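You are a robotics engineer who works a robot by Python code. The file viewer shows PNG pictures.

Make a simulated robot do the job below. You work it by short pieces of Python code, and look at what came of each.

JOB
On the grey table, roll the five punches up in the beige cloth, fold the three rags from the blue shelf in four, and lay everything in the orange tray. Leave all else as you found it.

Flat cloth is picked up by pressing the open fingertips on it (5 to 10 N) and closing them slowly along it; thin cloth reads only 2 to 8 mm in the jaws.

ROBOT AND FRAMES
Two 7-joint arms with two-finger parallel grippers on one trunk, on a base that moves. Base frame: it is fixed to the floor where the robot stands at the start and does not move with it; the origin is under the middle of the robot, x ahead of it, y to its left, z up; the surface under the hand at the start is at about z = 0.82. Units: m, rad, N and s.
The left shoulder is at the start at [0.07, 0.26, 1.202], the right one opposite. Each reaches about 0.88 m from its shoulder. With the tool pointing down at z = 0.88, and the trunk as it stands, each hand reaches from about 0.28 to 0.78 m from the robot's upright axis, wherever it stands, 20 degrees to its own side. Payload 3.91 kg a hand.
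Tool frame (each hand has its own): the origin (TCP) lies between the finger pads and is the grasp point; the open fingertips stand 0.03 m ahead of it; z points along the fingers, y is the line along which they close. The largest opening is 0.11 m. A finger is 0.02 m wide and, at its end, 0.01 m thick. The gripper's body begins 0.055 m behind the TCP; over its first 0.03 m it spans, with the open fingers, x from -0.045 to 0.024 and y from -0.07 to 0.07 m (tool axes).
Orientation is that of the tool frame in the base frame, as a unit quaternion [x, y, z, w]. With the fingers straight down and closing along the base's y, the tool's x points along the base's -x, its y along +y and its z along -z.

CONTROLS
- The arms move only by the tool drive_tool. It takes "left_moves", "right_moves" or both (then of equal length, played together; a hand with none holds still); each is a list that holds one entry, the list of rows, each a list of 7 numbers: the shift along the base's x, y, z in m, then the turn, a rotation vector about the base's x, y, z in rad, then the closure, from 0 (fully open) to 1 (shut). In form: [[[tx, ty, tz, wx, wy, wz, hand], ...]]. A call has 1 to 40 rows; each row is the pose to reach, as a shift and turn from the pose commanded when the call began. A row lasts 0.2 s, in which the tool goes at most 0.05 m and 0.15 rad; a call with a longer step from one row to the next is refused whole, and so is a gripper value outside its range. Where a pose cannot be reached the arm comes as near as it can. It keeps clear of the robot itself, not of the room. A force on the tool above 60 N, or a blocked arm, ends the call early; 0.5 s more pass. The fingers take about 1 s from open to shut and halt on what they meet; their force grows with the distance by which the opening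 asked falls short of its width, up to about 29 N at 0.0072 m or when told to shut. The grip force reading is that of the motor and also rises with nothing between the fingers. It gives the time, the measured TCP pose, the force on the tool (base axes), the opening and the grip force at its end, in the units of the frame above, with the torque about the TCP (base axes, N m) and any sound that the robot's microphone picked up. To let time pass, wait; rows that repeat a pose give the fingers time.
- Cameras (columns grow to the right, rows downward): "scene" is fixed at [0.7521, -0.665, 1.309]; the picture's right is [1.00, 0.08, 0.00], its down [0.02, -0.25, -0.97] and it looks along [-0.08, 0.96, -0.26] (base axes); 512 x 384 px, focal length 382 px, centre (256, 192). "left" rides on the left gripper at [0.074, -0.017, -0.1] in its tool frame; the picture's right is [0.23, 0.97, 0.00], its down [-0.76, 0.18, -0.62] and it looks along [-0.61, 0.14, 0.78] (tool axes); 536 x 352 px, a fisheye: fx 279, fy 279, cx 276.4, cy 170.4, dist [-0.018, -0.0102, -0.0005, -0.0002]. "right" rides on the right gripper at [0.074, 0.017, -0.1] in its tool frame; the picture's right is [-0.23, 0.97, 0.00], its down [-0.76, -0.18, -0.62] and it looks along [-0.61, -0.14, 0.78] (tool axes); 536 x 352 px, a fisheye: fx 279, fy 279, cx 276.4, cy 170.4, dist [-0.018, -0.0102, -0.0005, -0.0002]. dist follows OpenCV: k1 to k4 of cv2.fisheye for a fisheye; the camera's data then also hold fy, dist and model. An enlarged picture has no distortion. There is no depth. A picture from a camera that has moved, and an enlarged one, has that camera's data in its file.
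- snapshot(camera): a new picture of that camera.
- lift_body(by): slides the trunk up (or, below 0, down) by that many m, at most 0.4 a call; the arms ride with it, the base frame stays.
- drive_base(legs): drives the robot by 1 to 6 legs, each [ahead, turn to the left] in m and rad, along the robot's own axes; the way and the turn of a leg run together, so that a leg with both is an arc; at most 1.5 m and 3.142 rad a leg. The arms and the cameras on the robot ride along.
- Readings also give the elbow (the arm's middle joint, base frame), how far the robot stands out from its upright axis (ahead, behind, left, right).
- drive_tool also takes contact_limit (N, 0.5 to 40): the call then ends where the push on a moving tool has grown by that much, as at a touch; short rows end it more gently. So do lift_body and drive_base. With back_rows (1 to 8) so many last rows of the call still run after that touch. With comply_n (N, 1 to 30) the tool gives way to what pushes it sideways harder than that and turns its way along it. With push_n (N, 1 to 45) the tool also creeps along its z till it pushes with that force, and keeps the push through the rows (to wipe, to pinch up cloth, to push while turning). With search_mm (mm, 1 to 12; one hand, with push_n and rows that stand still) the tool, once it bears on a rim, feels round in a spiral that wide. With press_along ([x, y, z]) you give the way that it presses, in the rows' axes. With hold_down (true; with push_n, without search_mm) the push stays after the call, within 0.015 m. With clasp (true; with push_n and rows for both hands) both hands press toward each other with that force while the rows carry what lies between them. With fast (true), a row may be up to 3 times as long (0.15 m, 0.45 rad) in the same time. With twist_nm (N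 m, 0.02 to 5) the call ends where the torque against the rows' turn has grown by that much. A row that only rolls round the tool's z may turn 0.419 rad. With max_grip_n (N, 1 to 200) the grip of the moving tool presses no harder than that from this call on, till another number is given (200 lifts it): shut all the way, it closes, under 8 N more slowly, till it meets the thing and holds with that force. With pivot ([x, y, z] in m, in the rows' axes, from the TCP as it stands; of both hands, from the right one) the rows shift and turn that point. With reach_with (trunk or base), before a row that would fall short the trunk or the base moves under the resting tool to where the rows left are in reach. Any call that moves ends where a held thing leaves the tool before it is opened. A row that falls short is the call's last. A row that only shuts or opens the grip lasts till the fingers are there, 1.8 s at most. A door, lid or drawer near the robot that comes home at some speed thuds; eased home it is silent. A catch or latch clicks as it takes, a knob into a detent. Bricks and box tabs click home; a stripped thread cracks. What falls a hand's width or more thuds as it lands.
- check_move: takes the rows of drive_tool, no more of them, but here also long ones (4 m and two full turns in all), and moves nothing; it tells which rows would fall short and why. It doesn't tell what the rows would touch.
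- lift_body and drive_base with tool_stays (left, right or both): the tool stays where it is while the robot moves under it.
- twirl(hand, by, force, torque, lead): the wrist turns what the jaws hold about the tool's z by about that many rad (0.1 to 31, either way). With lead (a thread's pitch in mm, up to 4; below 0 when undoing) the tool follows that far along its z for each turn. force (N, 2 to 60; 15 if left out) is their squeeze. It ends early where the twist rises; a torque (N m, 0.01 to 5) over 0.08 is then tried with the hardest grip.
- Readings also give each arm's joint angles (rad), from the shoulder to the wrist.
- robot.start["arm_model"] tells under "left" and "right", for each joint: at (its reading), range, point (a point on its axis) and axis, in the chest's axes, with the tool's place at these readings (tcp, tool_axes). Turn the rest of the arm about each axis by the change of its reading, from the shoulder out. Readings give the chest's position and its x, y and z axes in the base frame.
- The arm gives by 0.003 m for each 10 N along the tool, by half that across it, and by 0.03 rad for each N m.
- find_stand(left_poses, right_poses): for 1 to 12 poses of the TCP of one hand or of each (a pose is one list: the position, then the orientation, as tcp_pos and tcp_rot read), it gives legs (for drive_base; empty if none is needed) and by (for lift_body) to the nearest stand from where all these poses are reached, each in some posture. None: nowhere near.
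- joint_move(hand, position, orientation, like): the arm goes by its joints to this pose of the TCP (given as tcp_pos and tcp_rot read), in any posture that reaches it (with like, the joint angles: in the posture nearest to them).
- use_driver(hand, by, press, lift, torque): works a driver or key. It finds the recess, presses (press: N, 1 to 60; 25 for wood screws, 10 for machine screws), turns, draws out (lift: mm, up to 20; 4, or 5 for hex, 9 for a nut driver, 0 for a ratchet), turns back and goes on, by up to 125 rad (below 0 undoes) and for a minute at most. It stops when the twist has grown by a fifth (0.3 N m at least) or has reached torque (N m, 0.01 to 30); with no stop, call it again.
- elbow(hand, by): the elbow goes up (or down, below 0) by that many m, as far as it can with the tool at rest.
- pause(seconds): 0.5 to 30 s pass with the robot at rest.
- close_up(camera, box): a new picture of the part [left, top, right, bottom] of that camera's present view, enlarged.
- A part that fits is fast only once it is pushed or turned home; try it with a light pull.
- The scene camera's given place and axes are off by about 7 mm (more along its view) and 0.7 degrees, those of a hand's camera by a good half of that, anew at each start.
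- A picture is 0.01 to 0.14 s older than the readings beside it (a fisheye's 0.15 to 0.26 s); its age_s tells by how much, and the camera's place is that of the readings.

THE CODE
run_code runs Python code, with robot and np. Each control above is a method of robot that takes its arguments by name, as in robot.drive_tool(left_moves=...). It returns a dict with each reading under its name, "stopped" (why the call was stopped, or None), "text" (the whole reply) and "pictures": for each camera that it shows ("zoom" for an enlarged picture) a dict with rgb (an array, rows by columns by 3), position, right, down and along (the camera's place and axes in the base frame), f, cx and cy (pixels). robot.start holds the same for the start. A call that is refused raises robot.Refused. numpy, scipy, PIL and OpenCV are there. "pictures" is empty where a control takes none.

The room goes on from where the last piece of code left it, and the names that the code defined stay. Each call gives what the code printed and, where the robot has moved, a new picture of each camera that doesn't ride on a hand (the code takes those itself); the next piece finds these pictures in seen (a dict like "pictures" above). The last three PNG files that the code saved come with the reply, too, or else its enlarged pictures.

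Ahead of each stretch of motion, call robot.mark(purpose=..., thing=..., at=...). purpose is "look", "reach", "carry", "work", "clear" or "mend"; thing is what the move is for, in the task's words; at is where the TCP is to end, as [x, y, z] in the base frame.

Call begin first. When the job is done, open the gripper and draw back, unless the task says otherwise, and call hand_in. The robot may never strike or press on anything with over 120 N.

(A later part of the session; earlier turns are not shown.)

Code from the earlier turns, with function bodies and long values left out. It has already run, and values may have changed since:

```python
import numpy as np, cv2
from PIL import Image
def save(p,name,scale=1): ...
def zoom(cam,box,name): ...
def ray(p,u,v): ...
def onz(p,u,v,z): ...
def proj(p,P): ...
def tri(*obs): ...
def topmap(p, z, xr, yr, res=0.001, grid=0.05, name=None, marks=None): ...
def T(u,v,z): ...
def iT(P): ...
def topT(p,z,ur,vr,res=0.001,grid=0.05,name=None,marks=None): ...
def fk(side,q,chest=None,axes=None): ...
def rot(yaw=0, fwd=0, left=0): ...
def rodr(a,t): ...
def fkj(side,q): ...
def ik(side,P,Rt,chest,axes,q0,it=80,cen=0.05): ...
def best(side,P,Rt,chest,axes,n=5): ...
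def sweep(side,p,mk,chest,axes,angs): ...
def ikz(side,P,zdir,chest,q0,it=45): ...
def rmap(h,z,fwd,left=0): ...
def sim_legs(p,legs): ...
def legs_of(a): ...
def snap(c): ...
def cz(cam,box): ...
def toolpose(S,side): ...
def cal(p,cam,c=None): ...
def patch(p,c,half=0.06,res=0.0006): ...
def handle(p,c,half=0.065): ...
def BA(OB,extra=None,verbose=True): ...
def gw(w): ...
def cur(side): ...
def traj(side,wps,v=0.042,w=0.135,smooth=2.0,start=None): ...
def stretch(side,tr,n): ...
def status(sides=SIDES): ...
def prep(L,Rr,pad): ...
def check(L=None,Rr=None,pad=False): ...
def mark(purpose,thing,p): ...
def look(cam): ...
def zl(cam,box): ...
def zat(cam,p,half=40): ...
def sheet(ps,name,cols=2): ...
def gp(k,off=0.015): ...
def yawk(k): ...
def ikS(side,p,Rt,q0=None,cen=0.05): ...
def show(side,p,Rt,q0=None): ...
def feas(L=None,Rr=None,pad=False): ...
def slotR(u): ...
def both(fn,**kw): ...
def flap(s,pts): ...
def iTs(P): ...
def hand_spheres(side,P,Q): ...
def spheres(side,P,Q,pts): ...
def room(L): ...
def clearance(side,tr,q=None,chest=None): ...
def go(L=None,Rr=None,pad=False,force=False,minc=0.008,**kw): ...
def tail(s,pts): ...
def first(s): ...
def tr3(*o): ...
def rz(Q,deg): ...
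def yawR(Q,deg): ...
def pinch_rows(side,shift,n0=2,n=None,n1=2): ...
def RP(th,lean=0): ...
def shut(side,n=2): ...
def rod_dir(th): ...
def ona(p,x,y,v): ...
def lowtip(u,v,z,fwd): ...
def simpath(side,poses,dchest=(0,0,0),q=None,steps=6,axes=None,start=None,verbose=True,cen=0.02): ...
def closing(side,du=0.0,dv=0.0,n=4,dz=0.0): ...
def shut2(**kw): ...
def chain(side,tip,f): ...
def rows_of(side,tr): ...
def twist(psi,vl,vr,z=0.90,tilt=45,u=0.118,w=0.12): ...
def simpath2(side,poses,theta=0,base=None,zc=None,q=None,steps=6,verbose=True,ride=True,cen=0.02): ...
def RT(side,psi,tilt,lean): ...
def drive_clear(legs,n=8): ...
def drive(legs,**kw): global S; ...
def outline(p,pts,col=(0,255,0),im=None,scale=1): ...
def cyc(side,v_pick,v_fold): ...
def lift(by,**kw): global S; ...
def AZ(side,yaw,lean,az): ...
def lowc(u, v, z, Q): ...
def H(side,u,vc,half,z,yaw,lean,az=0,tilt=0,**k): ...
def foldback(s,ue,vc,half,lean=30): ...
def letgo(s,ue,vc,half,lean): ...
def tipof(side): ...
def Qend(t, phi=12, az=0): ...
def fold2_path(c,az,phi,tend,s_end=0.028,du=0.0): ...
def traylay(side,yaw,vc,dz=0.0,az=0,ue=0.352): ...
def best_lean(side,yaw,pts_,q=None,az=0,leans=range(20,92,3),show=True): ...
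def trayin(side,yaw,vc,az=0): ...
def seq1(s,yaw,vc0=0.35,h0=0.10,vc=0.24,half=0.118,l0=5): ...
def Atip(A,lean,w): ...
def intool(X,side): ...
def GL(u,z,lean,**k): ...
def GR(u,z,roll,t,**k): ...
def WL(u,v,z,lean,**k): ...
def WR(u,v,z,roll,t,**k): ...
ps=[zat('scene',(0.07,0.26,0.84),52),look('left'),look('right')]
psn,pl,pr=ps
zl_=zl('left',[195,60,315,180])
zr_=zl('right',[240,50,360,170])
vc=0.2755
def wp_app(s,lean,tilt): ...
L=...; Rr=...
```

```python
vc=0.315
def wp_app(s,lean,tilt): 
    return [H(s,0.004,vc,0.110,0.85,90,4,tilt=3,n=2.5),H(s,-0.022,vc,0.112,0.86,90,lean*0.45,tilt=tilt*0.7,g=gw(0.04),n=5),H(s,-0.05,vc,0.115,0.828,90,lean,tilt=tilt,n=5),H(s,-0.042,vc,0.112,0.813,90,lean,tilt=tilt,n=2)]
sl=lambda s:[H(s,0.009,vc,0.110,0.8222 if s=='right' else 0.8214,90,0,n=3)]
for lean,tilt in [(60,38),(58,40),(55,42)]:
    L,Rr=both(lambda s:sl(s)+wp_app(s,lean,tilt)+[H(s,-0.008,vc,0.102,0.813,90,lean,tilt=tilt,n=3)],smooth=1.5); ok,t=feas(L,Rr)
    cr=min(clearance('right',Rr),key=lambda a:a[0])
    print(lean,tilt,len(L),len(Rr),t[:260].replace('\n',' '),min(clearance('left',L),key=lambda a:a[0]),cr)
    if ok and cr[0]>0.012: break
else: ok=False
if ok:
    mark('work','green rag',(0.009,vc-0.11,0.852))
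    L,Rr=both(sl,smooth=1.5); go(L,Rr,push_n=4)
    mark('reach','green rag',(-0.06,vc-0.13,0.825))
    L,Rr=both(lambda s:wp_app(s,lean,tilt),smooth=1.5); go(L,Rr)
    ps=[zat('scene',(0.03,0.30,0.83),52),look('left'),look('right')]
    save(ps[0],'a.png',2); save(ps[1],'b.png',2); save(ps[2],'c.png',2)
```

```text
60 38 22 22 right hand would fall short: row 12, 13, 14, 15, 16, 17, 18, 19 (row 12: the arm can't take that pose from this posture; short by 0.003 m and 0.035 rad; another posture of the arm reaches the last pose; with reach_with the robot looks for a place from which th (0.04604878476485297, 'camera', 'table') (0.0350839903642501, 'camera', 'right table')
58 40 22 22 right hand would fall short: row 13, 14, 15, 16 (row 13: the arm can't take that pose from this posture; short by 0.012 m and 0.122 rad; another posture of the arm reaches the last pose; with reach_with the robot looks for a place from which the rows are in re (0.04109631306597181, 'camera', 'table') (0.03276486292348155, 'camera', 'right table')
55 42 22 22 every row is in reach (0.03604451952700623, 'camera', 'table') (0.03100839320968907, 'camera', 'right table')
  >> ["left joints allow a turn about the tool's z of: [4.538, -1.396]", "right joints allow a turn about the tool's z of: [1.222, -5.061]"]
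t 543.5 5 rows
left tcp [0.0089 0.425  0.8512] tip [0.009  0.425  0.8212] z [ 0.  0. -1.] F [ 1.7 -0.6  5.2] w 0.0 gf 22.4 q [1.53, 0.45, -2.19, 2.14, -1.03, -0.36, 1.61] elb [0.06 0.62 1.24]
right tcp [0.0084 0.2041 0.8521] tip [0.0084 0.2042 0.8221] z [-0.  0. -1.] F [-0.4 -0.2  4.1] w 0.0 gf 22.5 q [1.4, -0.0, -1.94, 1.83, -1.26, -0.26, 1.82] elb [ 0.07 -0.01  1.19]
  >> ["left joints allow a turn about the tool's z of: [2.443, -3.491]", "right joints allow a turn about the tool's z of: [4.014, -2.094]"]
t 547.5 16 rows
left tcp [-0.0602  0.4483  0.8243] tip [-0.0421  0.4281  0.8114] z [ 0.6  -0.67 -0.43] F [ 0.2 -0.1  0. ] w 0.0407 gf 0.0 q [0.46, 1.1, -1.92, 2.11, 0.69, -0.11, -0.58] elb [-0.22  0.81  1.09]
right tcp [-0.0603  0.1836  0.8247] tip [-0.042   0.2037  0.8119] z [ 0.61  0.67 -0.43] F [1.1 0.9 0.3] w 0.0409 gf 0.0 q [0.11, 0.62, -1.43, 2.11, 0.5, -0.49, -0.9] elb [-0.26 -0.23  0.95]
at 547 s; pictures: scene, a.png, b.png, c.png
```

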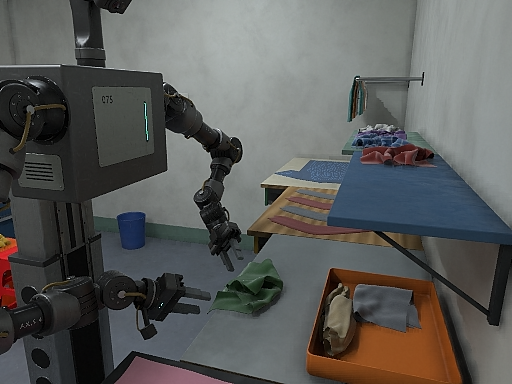

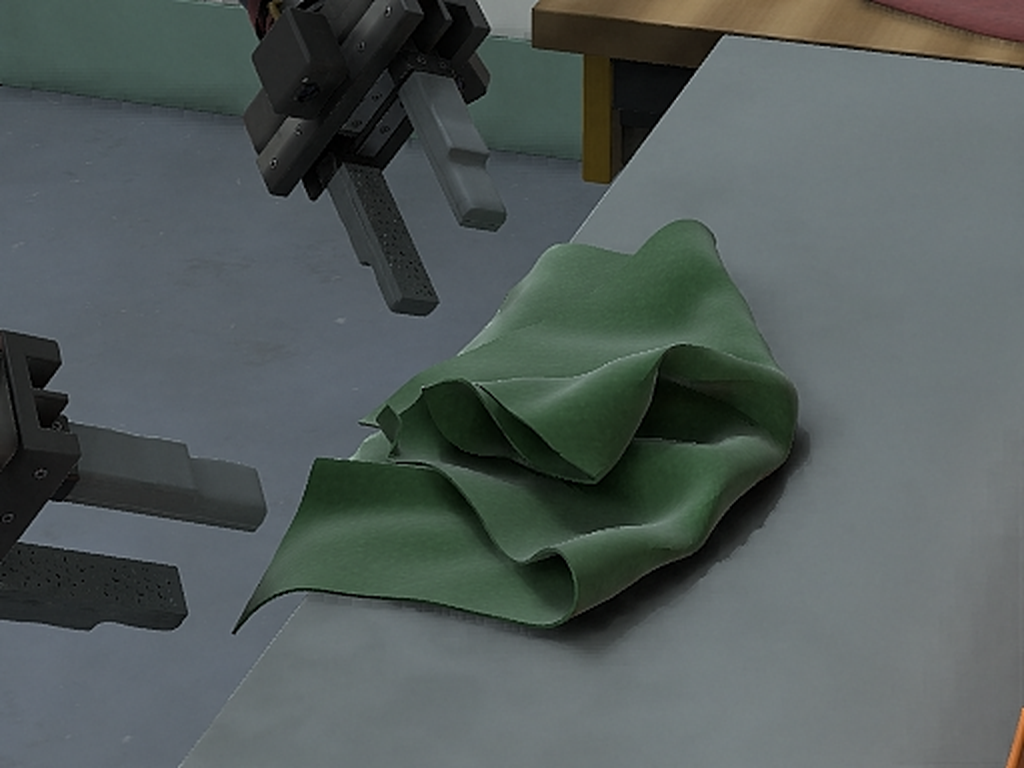

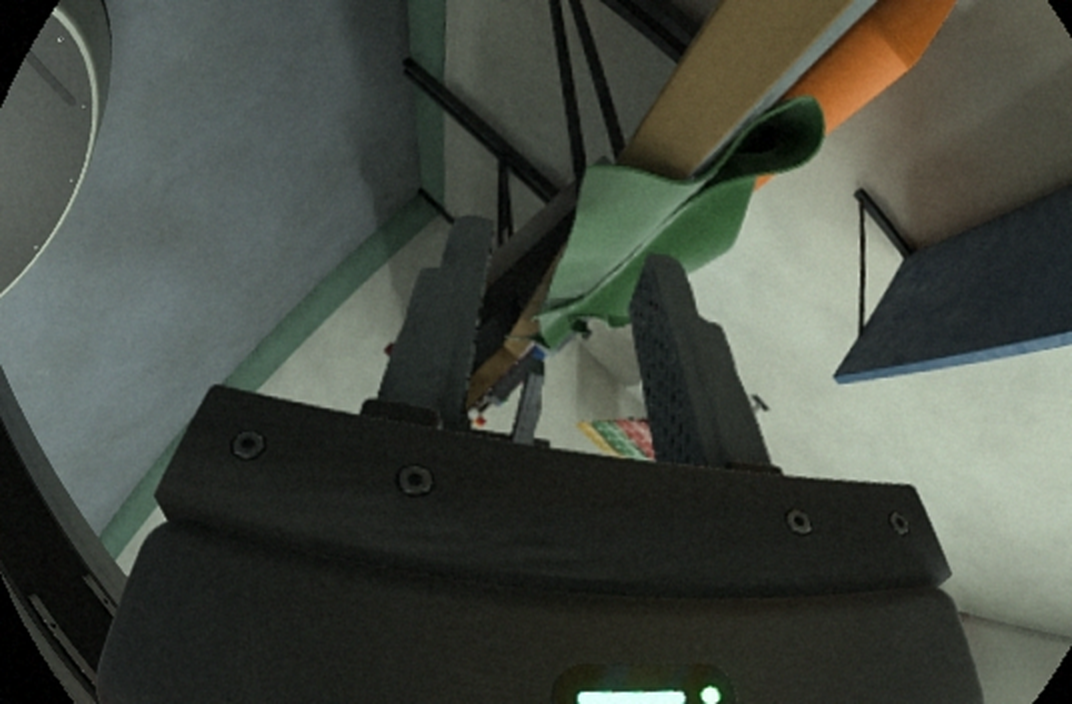

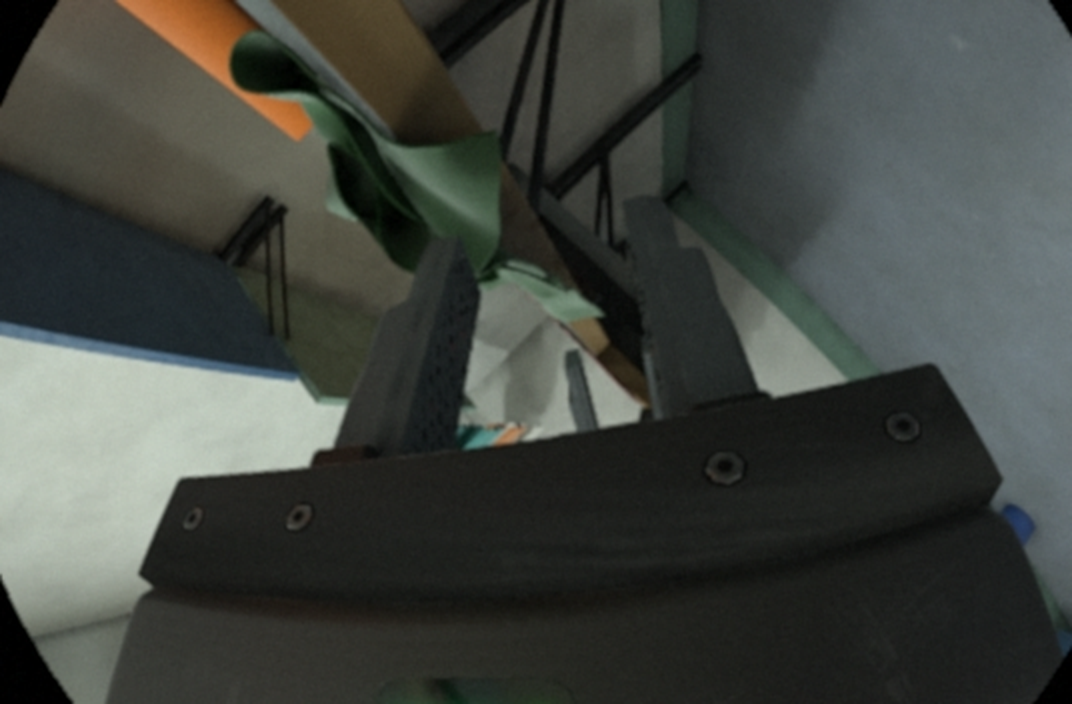

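```python
psn,pl,pr=ps
print('R',tr3((psn,234/2,633/2),(pr,497/2,130/2)),tr3((pl,503/2,339/2),(pr,497/2,130/2)))
print('L',tr3((pl,587/2,167/2),(pr,606/2,315/2)))
for x,y in [(587,167),(625,166),(680,181)]: print([ona(pl,x/2,y/2,v) for v in (0.43,0.436)])
for x,y in [(497,130),(440,143),(400,145)]: print([ona(pr,x/2,y/2,v) for v in (0.192,0.197)])
for x,y in [(234,633),(265,603),(300,590),(275,570),(300,510)]: print('s',[ona(psn,x/2,y/2,v) for v in (0.195,0.215,0.24)])
```

```text
R (array([-0.0216,  0.1747,  0.8013]), array([1.5, 1.5])) (array([-0.0275,  0.1679,  0.8018]), array([2.3, 2.3]))
L (array([-0.0202,  0.4329,  0.7963]), array([0.9, 0.9]))
[array([-0.019 ,  0.43  ,  0.7948]), array([-0.0222,  0.436 ,  0.7959])]
[array([-0.01 ,  0.43 ,  0.802]), array([-0.0136,  0.436 ,  0.8028])]
[array([-3.000e-04,  4.300e-01,  8.162e-01]), array([-0.0043,  0.436 ,  0.8164])]
[array([-0.0115,  0.192 ,  0.7993]), array([-0.0083,  0.197 ,  0.7983])]
[array([-0.0018,  0.192 ,  0.8119]), array([0.0018, 0.197 , 0.8115])]
[array([0.0076, 0.192 , 0.8197]), array([0.0115, 0.197 , 0.8196])]
s [array([-0.0307,  0.195 ,  0.7854]), array([-0.0399,  0.215 ,  0.7715]), array([-0.0515,  0.24  ,  0.754 ])]
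s [array([-0.0194,  0.195 ,  0.7986]), array([-0.0284,  0.215 ,  0.785 ]), array([-0.0396,  0.24  ,  0.768 ])]
s [array([-0.0071,  0.195 ,  0.8058]), array([-0.0157,  0.215 ,  0.7923]), array([-0.0265,  0.24  ,  0.7756])]
s [array([-0.0157,  0.195 ,  0.8114]), array([-0.0246,  0.215 ,  0.7981]), array([-0.0356,  0.24  ,  0.7815])]
s [array([-0.0066,  0.195 ,  0.8346]), array([-0.0152,  0.215 ,  0.822 ]), array([-0.026 ,  0.24  ,  0.8062])]
at 547 s; pictures: none, as the robot has not moved
```

```python
def fromB(s,B,w,**k):
    Q=H(s,0,0,0,0,90,55,tilt=42)['R']; n=np.array([0.574,0,0.819])
    return dict(tip=tuple(np.array(B)+n*w/2),R=Q,g=gw(w),**k)
def scoop(s):
    v=0.420 if s=='left' else 0.190; z=0.783 if s=='left' else 0.786; o=1 if s=='left' else -1
    return [fromB(s,(-0.045,v+o*0.006,z),0.06,n=2),fromB(s,(-0.008,v,z),0.06,n=3.5),fromB(s,(-0.010,v,z+0.006),0.06,n=1),fromB(s,(-0.017,v,z+0.016),0.06,n=1.3),fromB(s,(-0.020,v,0.811),0.055,n=1.3),fromB(s,(-0.018,v-o*0.002,0.821),0.045,n=1.3),fromB(s,(-0.012,v-o*0.007,0.823),0.03,n=1.5)]
L,Rr=both(scoop,smooth=1); ok,t=feas(L,Rr); print(len(L),len(Rr),t[:300],min(clearance('left',L),key=lambda a:a[0]),min(clearance('right',Rr),key=lambda a:a[0]))
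if ok:
    mark('reach','green rag',(-0.022,0.177,0.848))
    go(L,Rr,minc=0.004)
    ps=[zat('scene',(0.0,0.30,0.83),52),look('left'),look('right')]
    save(ps[0],'a.png',2); sheet([zl('left',[190,40,370,220]),zl('right',[180,40,360,220])],'b.png',2)
```

```text
13 13 every row is in reach (0.020343119920716263, 'camera', 'table') (0.013377271229507121, 'camera', 'right table')
  clearance left row 5 0.02 ('camera', 'table')
  clearance right row 2 0.013 ('camera', 'right table')
  >> ["left joints allow a turn about the tool's z of: [2.443, -3.491]", "right joints allow a turn about the tool's z of: [3.84, -2.269]"]
t 550.3 13 rows
left tcp [-0.0219  0.4325  0.8478] tip [-0.0036  0.4126  0.8349] z [ 0.61 -0.66 -0.43] F [ 0.1  0.  -0.1] w 0.0296 gf 0.1 q [0.56, 1.09, -1.89, 2.16, 0.62, -0.22, -0.52] elb [-0.19  0.8   1.09]
right tcp [-0.0214  0.1772  0.8482] tip [-0.003   0.1972  0.8354] z [ 0.61  0.67 -0.43] F [ 1.2  0.7 -0.1] w 0.0302 gf 0.1 q [0.21, 0.65, -1.38, 2.15, 0.41, -0.57, -0.81] elb [-0.23 -0.24  0.96]
at 550 s; pictures: scene, a.png, b.png
```

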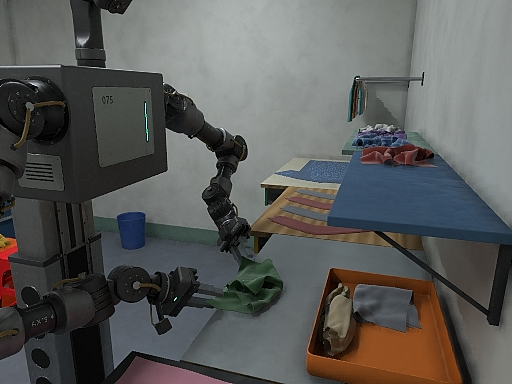

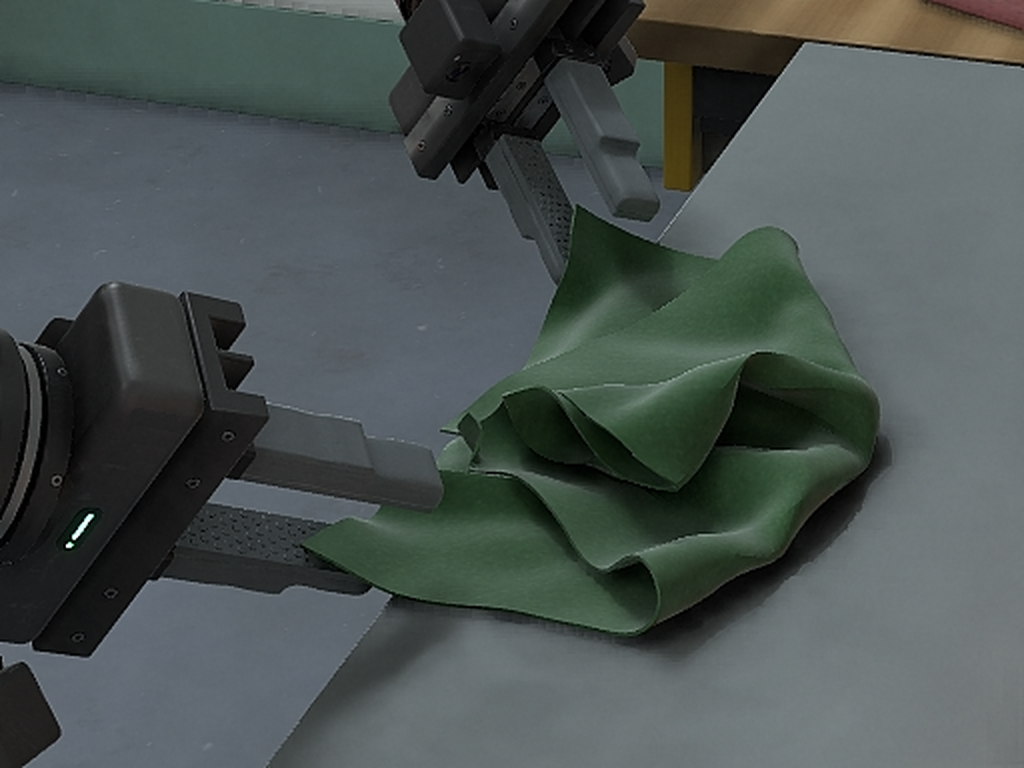

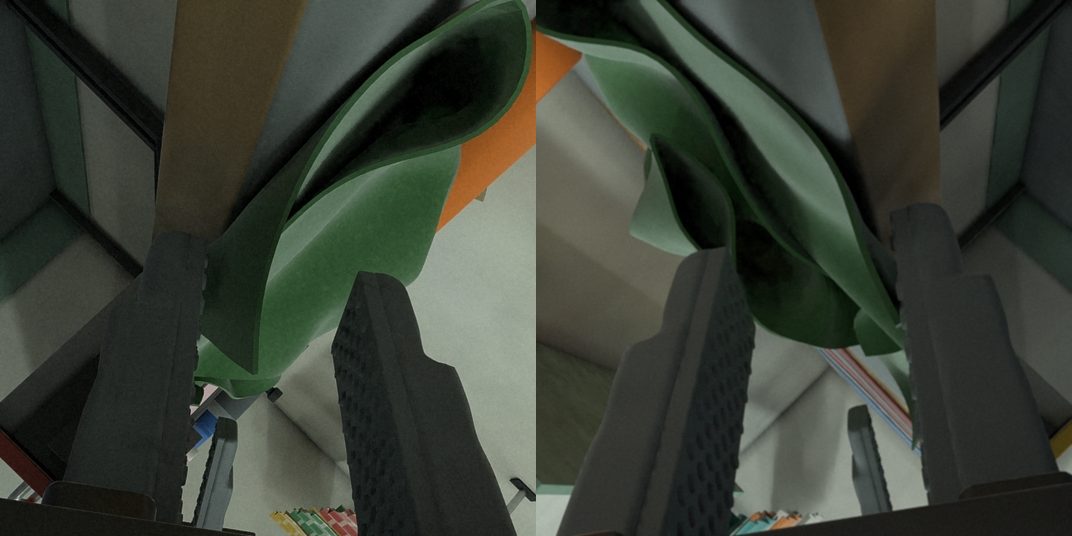

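```python
shut2()
ps=[zat('scene',(0.0,0.30,0.83),52),zl('left',[210,60,350,200]),zl('right',[200,60,340,200])]
save(ps[0],'a.png',2); sheet(ps[1:],'b.png',2)
```

```text
>> ["left joints allow a turn about the tool's z of: [2.443, -3.491]", "right joints allow a turn about the tool's z of: [3.84, -2.269]"]
t 551.1 1 rows
left tcp [-0.022   0.4326  0.8478] tip [-0.0036  0.4126  0.835 ] z [ 0.61 -0.66 -0.43] F [ 0.3  0.1 -0.3] w 0.0019 gf 29.0 q [0.56, 1.09, -1.88, 2.16, 0.62, -0.22, -0.52] elb [-0.19  0.8   1.09]
right tcp [-0.0214  0.1773  0.8481] tip [-0.0031  0.1973  0.8353] z [ 0.61  0.67 -0.43] F [1.4 0.8 0. ] w 0.0019 gf 29.1 q [0.21, 0.64, -1.38, 2.14, 0.41, -0.57, -0.81] elb [-0.23 -0.24  0.96]
at 551 s; pictures: scene, a.png, b.png
```

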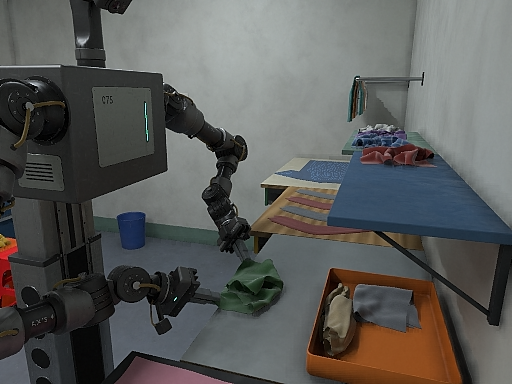

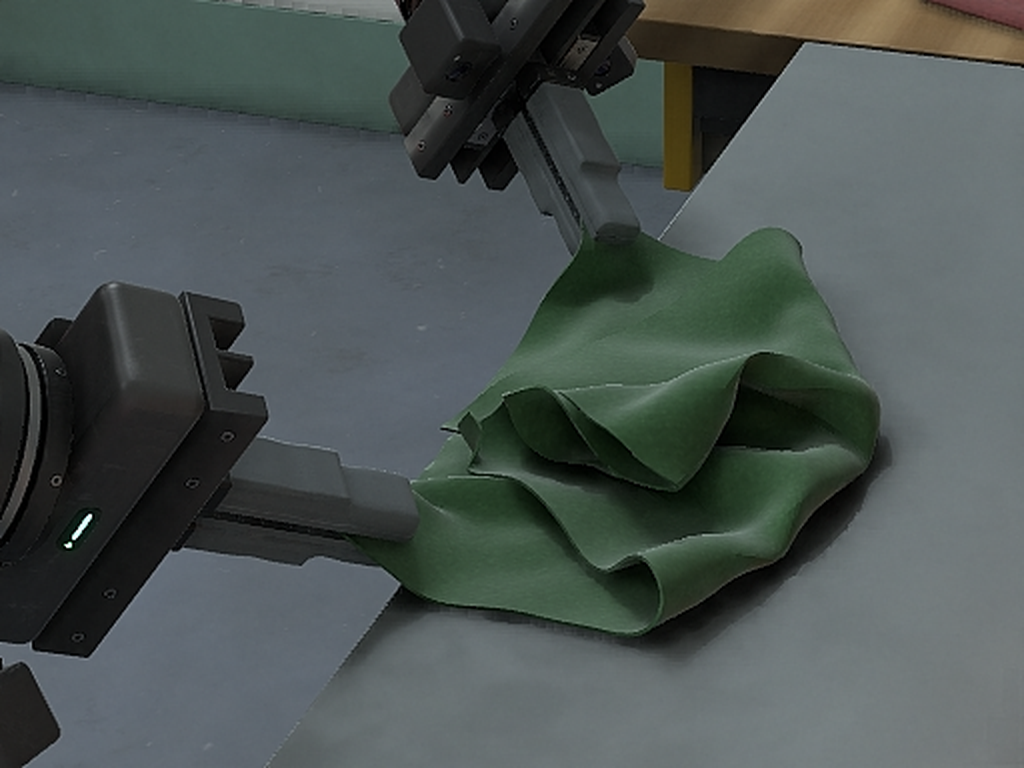

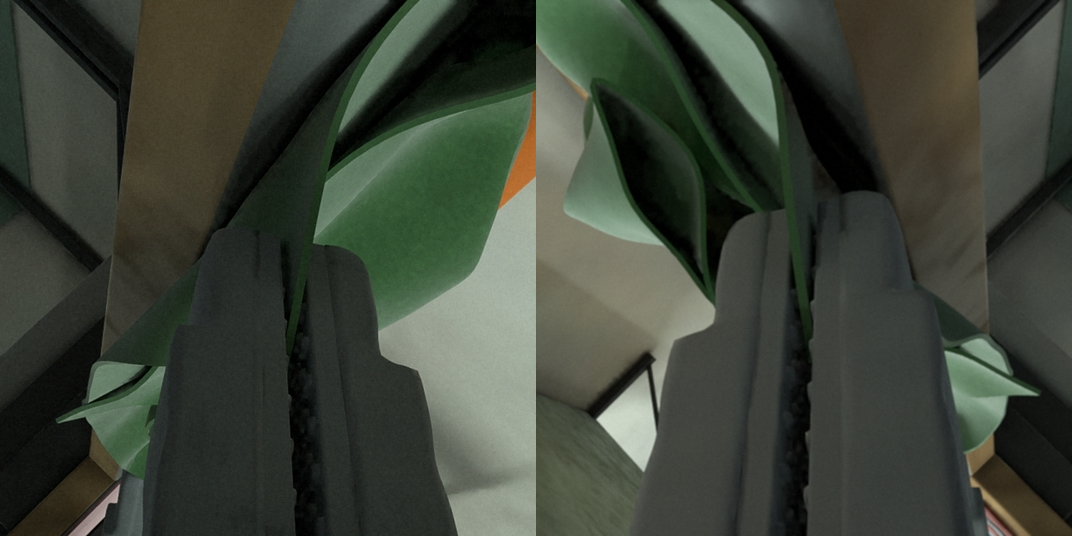

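```python
vc=0.245
def up(s): return [H(s,0.02,0.30,0.108,0.89,90,42,tilt=42,n=3),H(s,0.05,0.275,0.113,1.03,90,18,tilt=41,n=5),H(s,0.03,0.25,0.115,1.13,90,0,tilt=40,n=5),H(s,-0.02,vc,0.115,1.125,90,0,tilt=40,n=5)]
L,Rr=both(up,smooth=2.5); ok,t=feas(L,Rr); print(len(L),len(Rr),t[:400])
if ok:
    mark('work','green rag',(-0.02,vc-0.134,1.148))
    go(L,Rr)
    ps=[zat('scene',(0.0,0.23,1.0),95),look('left'),look('right')]
    save(ps[0],'a.png',2); sheet(ps[1:],'b.png',2)
```

```text
21 21 every row is in reach
  off left [ 0.0031 -0.0009  0.0006] 0.005
  >> ["left joints allow a turn about the tool's z of: [0.0, 0.0]", "right joints allow a turn about the tool's z of: [1.222, -4.712]"]
t 556.6 21 rows
left tcp [-0.0169  0.3784  1.1486] tip [-0.017   0.359   1.1257] z [-0.   -0.65 -0.76] F [ 0.5 -0.1 -0.3] w 0.0019 gf 28.9 q [2.49, 0.77, -2.56, 2.51, -0.23, 0.19, 1.62] elb [-0.1   0.73  1.48]
right tcp [-0.0187  0.1091  1.1479] tip [-0.0188  0.1285  1.125 ] z [-0.    0.65 -0.76] F [ 1.1  0.5 -0.3] w 0.0019 gf 28.9 q [2.28, 0.73, -2.22, 2.51, -0.38, 0.1, 1.76] elb [-0.06 -0.27  1.45]
at 558 s; pictures: scene, a.png, b.png
```

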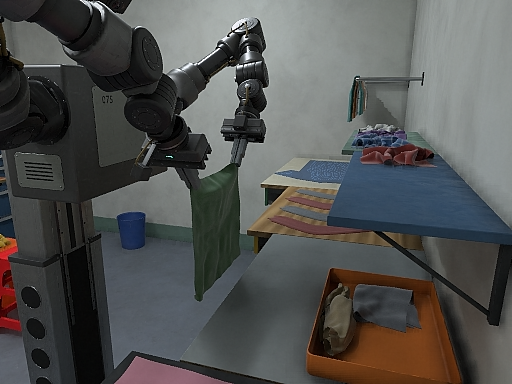

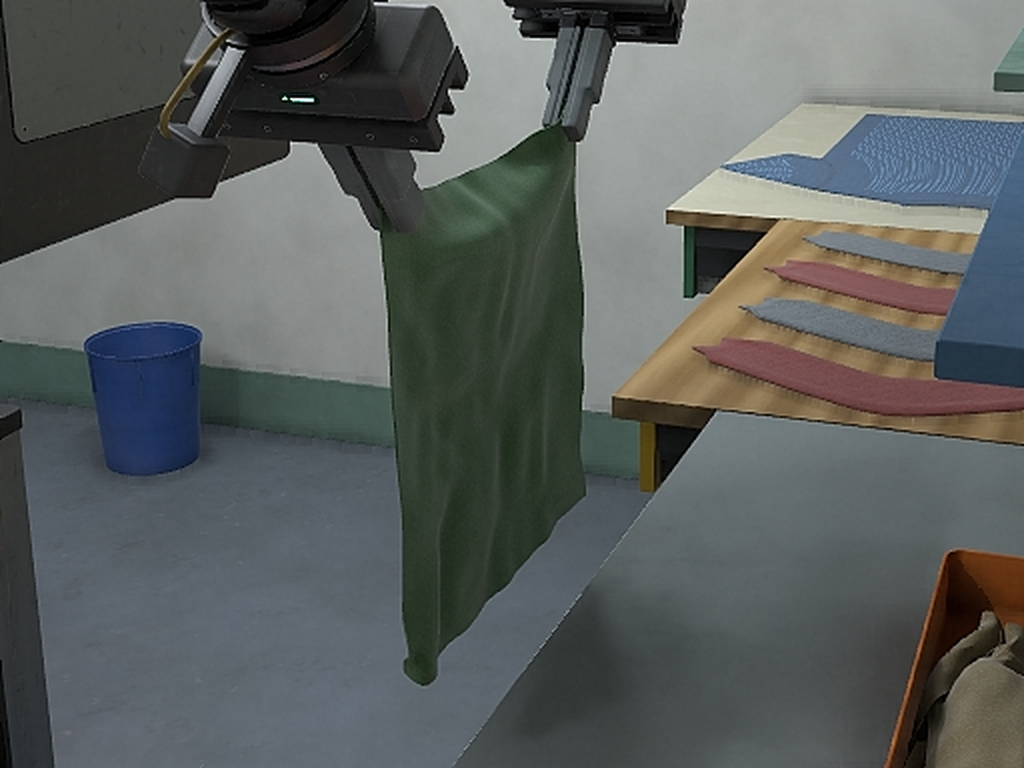

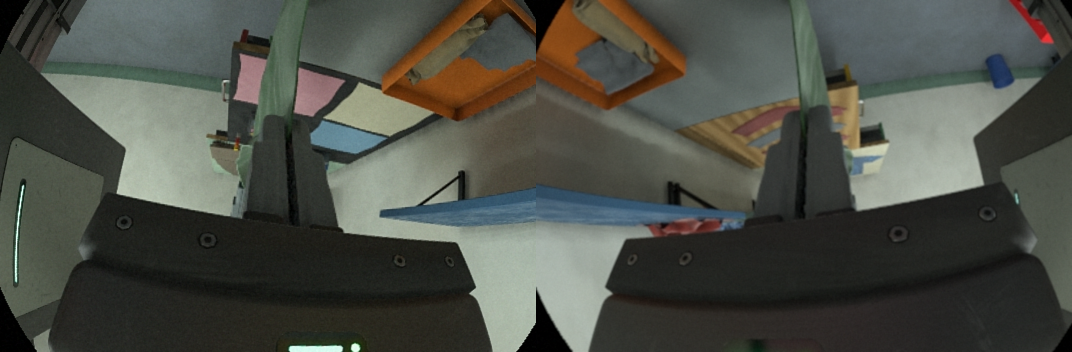

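```python
def lay(s): return [H(s,-0.015,vc,0.115,1.062,90,0,tilt=38,n=4),H(s,0.08,vc,0.115,1.045,90,4,tilt=38,n=6),H(s,0.16,vc,0.115,0.995,90,14,tilt=38,n=5),H(s,0.215,vc,0.115,0.945,90,24,tilt=38,n=4)]
L,Rr=both(lay); ok,t=feas(L,Rr); print(len(L),len(Rr),t[:400])
mark('work','green rag',(0.205,vc-0.133,0.967))
go(L,Rr)
ps=[zat('scene',(0.12,0.23,0.87),60),look('left'),look('right')]
save(ps[0],'a.png',2); sheet(ps[1:],'b.png',2)
Image.fromarray(np.hstack([topT(p,0.822,(-0.02,0.22),(0.06,0.43),res=0.0006) for p in ps])).save('c.png')
```

```text
21 21 left hand would fall short: row 1, 2, 3 (row 1: joint 3, 4 at its end (1 is at the shoulder); short by 0.005 m and 0.0 rad; another posture of the arm reaches the last pose; with reach_with the robot looks for a place from which the rows are in reach)
Traceback (most recent call last):
  File "code235", line 4, in <module>
    go(L,Rr)
    ~~^^^^^^
  File "code34", line 38, in go
    if not ok and not force: raise RuntimeError('not moved: '+txt)
                             ^^^^^^^^^^^^^^^^^^^^^^^^^^^^^^^^^^^^^
RuntimeError: not moved: left hand would fall short: row 1, 2, 3 (row 1: joint 3, 4 at its end (1 is at the shoulder); short by 0.005 m and 0.0 rad; another posture of the arm reaches the last pose; with reach_with the robot looks for a place from which the rows are in reach)
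at 558 s; pictures: scene
```

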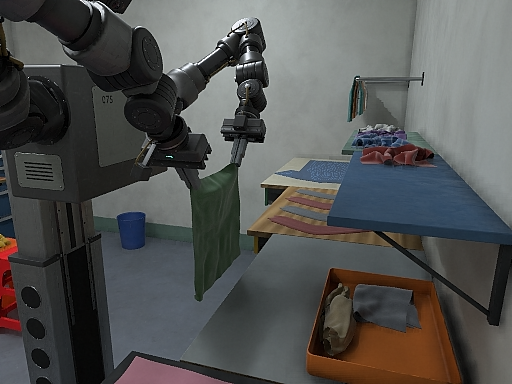

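```python
def lay(s): return [H(s,-0.013,vc,0.115,1.105,90,-7,tilt=40,n=1.5),H(s,-0.011,vc,0.115,1.06,90,-7,tilt=40,n=3),H(s,0.08,vc,0.115,1.045,90,4,tilt=38,n=6),H(s,0.16,vc,0.115,0.995,90,14,tilt=38,n=5),H(s,0.215,vc,0.115,0.945,90,24,tilt=38,n=4)]
L,Rr=both(lay); ok,t=feas(L,Rr); print(len(L),len(Rr),t[:400])
mark('work','green rag',(0.205,vc-0.133,0.967))
go(L,Rr)
ps=[zat('scene',(0.12,0.23,0.87),60),look('left'),look('right')]
save(ps[0],'a.png',2); sheet(ps[1:],'b.png',2)
Image.fromarray(np.hstack([topT(p,0.822,(-0.02,0.22),(0.06,0.43),res=0.0006) for p in ps])).save('c.png')
```

```text
22 22 every row is in reach
  off left [-0.0034  0.0017 -0.0005] 0.01
  >> ["left joints allow a turn about the tool's z of: [4.014, -2.269]", "right joints allow a turn about the tool's z of: [2.094, -4.014]"]
t 562.6 22 rows
left tcp [0.2019 0.3802 0.9661] tip [0.2118 0.3618 0.9446] z [ 0.33 -0.61 -0.72] F [ 0.2 -0.1 -0.3] w 0.0019 gf 28.7 q [1.64, 0.73, -2.14, 1.85, -0.28, -0.06, 0.88] elb [0.   0.72 1.27]
right tcp [0.2043 0.1134 0.9671] tip [0.214  0.1318 0.9455] z [ 0.32  0.61 -0.72] F [ 1.1  0.8 -0.1] w 0.0019 gf 29.4 q [1.64, 0.6, -2.14, 1.82, -0.28, -0.11, 0.97] elb [ 0.03 -0.23  1.28]
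at 563 s; pictures: scene, a.png, b.png, c.png
```

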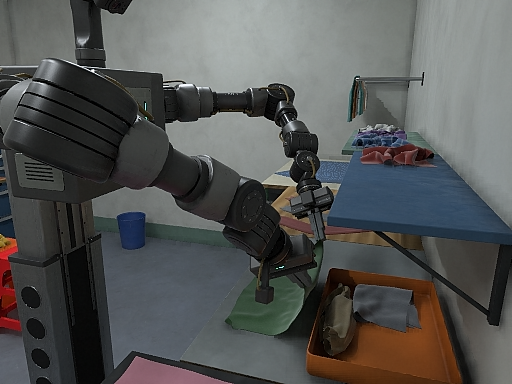

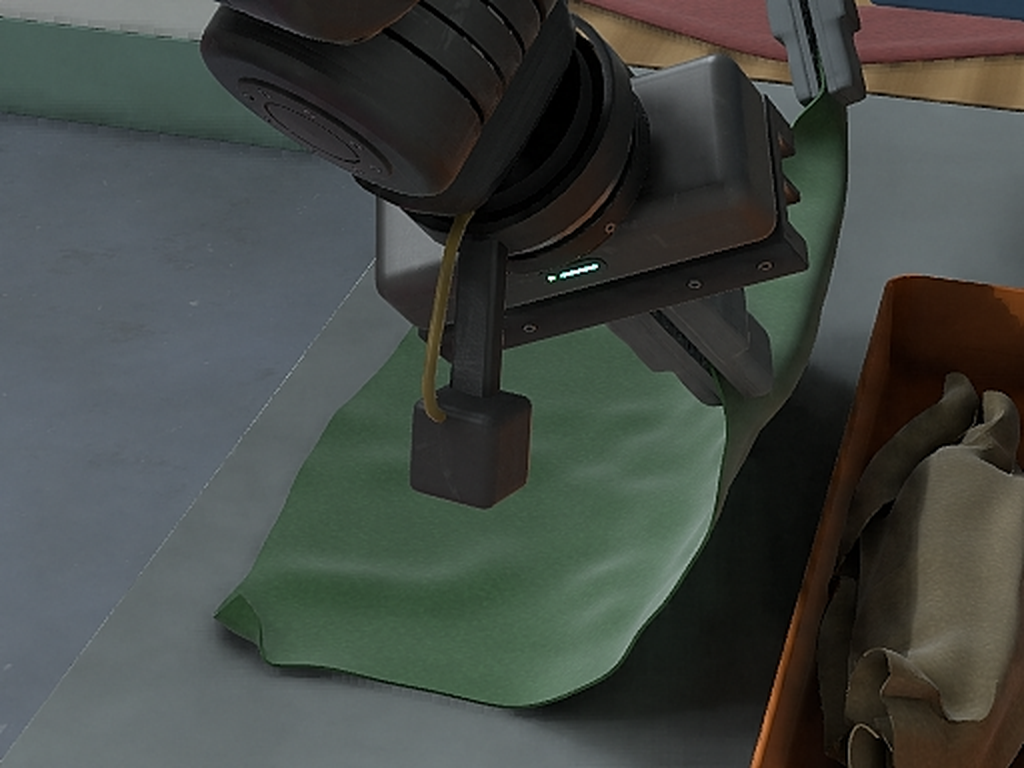

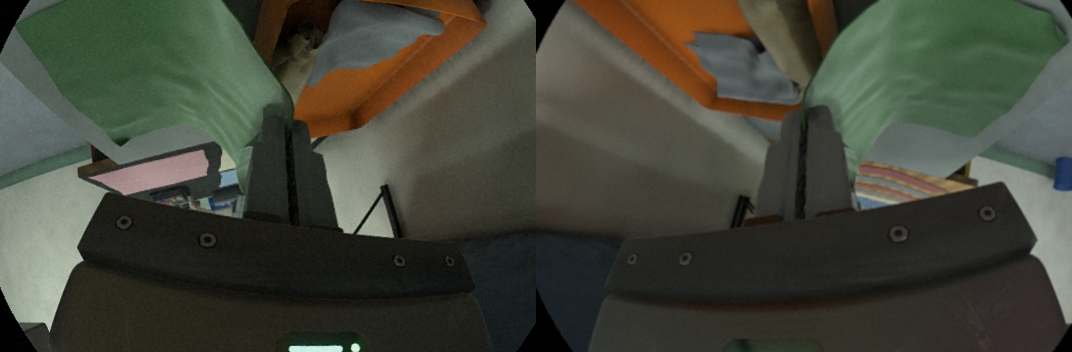

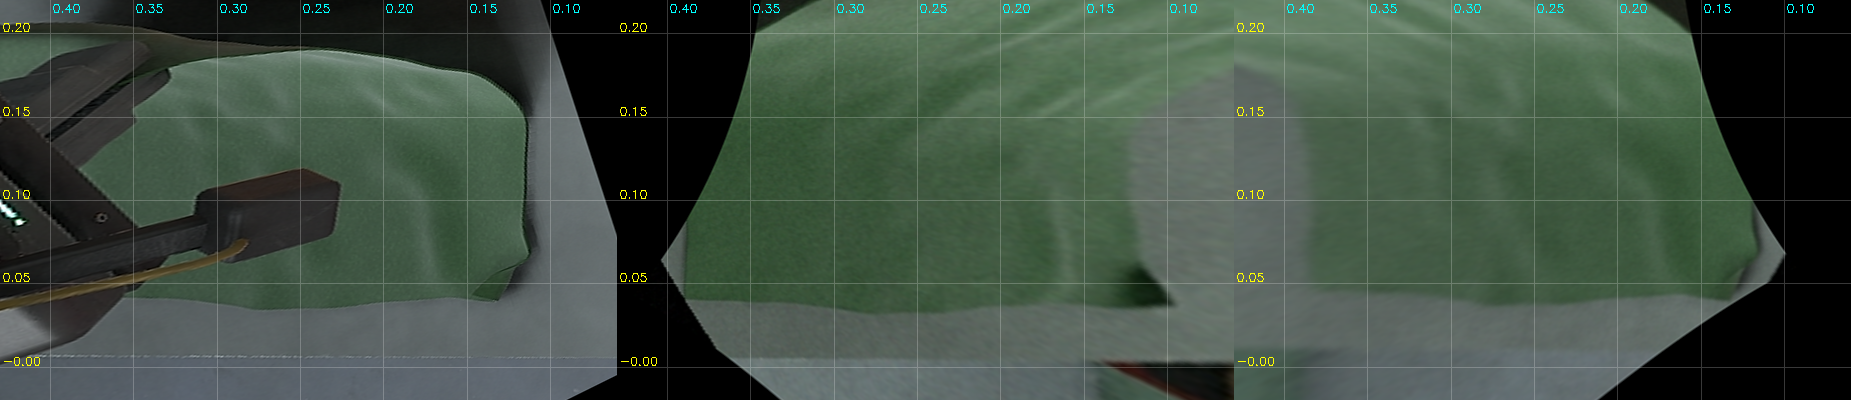

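```python
vc=0.251
def fb(s): return [H(s,0.188,0.248,0.115,0.932,90,24,tilt=38,n=2.5),H(s,0.135,0.25,0.115,0.90,90,28,tilt=38,n=4),H(s,0.087,vc,0.116,0.859,90,36,tilt=38,n=4),H(s,0.064,vc,0.117,0.836,90,38,tilt=38,n=3.5)]
L,Rr=both(fb); ok,t=feas(L,Rr); print(len(L),len(Rr),t[:400],min(clearance('left',L),key=lambda a:a[0]),min(clearance('right',Rr),key=lambda a:a[0]))
mark('work','green rag',(0.05,vc-0.135,0.855))
go(L,Rr,minc=0.006)
ps=[zat('scene',(0.10,0.25,0.84),50),look('left'),look('right')]
save(ps[0],'a.png',2); sheet(ps[1:],'b.png',2)
```

```text
16 16 every row is in reach (0.026680449524959883, 'body', 'table') (0.026172614769201425, 'camera', 'right table')
  >> ["left joints allow a turn about the tool's z of: [3.142, -2.793]", "right joints allow a turn about the tool's z of: [2.793, -3.142]"]
t 566.3 16 rows
left tcp [0.0499 0.386  0.8548] tip [0.0642 0.3675 0.836 ] z [ 0.48 -0.61 -0.63] F [ 0.3 -0.8 -0.1] w 0.0019 gf 28.6 q [1.11, 0.9, -2.15, 2.13, 0.26, -0.51, 0.14] elb [-0.07  0.76  1.14]
right tcp [0.0494 0.1153 0.8545] tip [0.0639 0.1338 0.8359] z [ 0.48  0.62 -0.62] F [1.4 1.2 0.3] w 0.0019 gf 29.0 q [1.09, 0.74, -2.13, 2.12, 0.28, -0.64, 0.16] elb [-0.04 -0.27  1.12]
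at 566 s; pictures: scene, a.png, b.png
```

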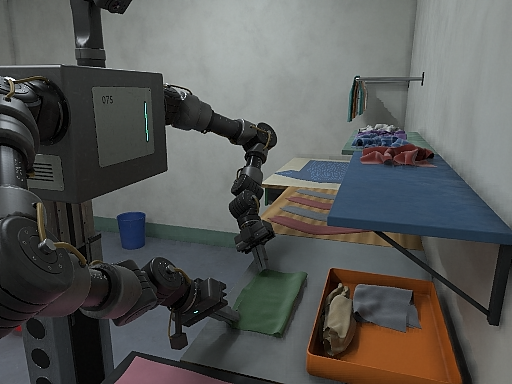

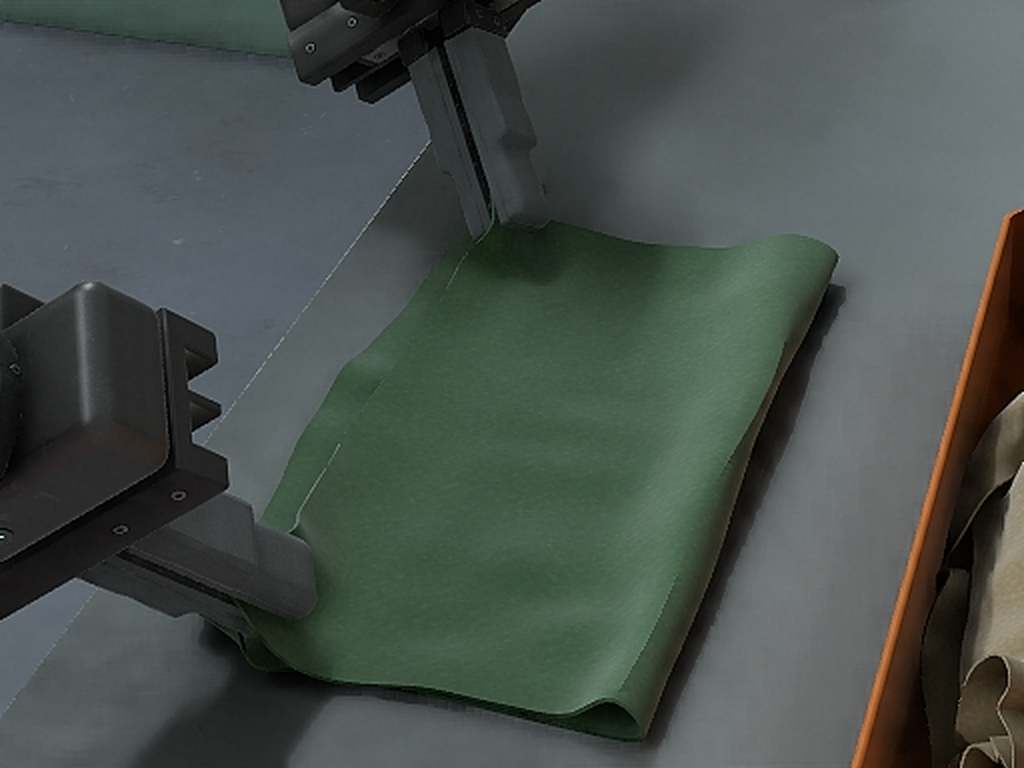

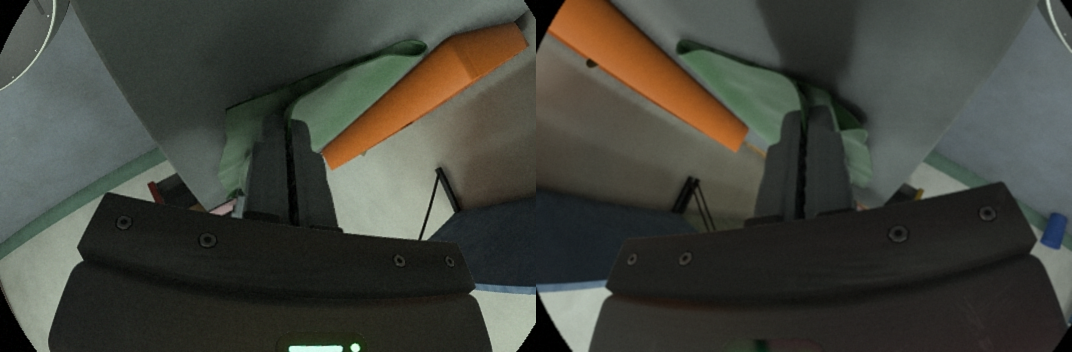

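```python
def rel(s): return [H(s,0.057,vc,0.117,0.836,90,38,tilt=38,n=1.5),H(s,0.056,vc,0.117,0.839,90,37,tilt=38,g=gw(0.016),n=2.5),H(s,0.036,vc,0.14,0.858,90,30,tilt=36,n=2.5)]
wl=rel('left')+[WL(0.07,0.43,0.92,18,n=4),WL(0.12,0.50,1.0,15,n=8)]
wr=rel('right')+[dict(tip=(0.06,0.14,0.90),R=rot(115,14,20),n=4),dict(tip=(0.11,0.25,0.88),R=rot(180),g=gw(0.075),n=8)]
L=traj('left',wl); Rr=traj('right',wr); print(len(L),len(Rr),feas(L,Rr)[1][:400])
mark('reach','green rag',(0.11,0.25,0.91))
go(L,Rr,pad=True)
ps=[zat('scene',(0.10,0.25,0.84),50),look('left'),look('right')]
save(ps[0],'a.png',2); save(ps[2],'b.png',2)
Image.fromarray(np.hstack([topT(p,0.824,(0.0,0.24),(0.07,0.44),res=0.0006) for p in ps])).save('c.png')
```

```text
22 22 every row is in reach
  >> ["left joints allow a turn about the tool's z of: [4.363, -1.571]", "right joints allow a turn about the tool's z of: [2.967, -3.316]"]
t 571.5 22 rows
left tcp [0.1119 0.5004 1.0293] tip [0.1199 0.5002 1.0004] z [ 0.27 -0.01 -0.96] F [ 0.2 -0.2 -0.3] w 0.0151 gf 0.1 q [2.02, 0.7, -2.16, 2.23, -1.1, -0.17, 1.45] elb [-0.01  0.71  1.38]
right tcp [0.1102 0.2499 0.9099] tip [0.1104 0.2499 0.8799] z [ 0.01  0.   -1.  ] F [-0.6 -0.1  0.6] w 0.0752 gf 0.1 q [1.72, -0.18, -2.18, 1.52, -0.94, 0.17, 0.14] elb [0.07 0.06 1.31]
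at 571 s; pictures: scene, a.png, b.png, c.png
```

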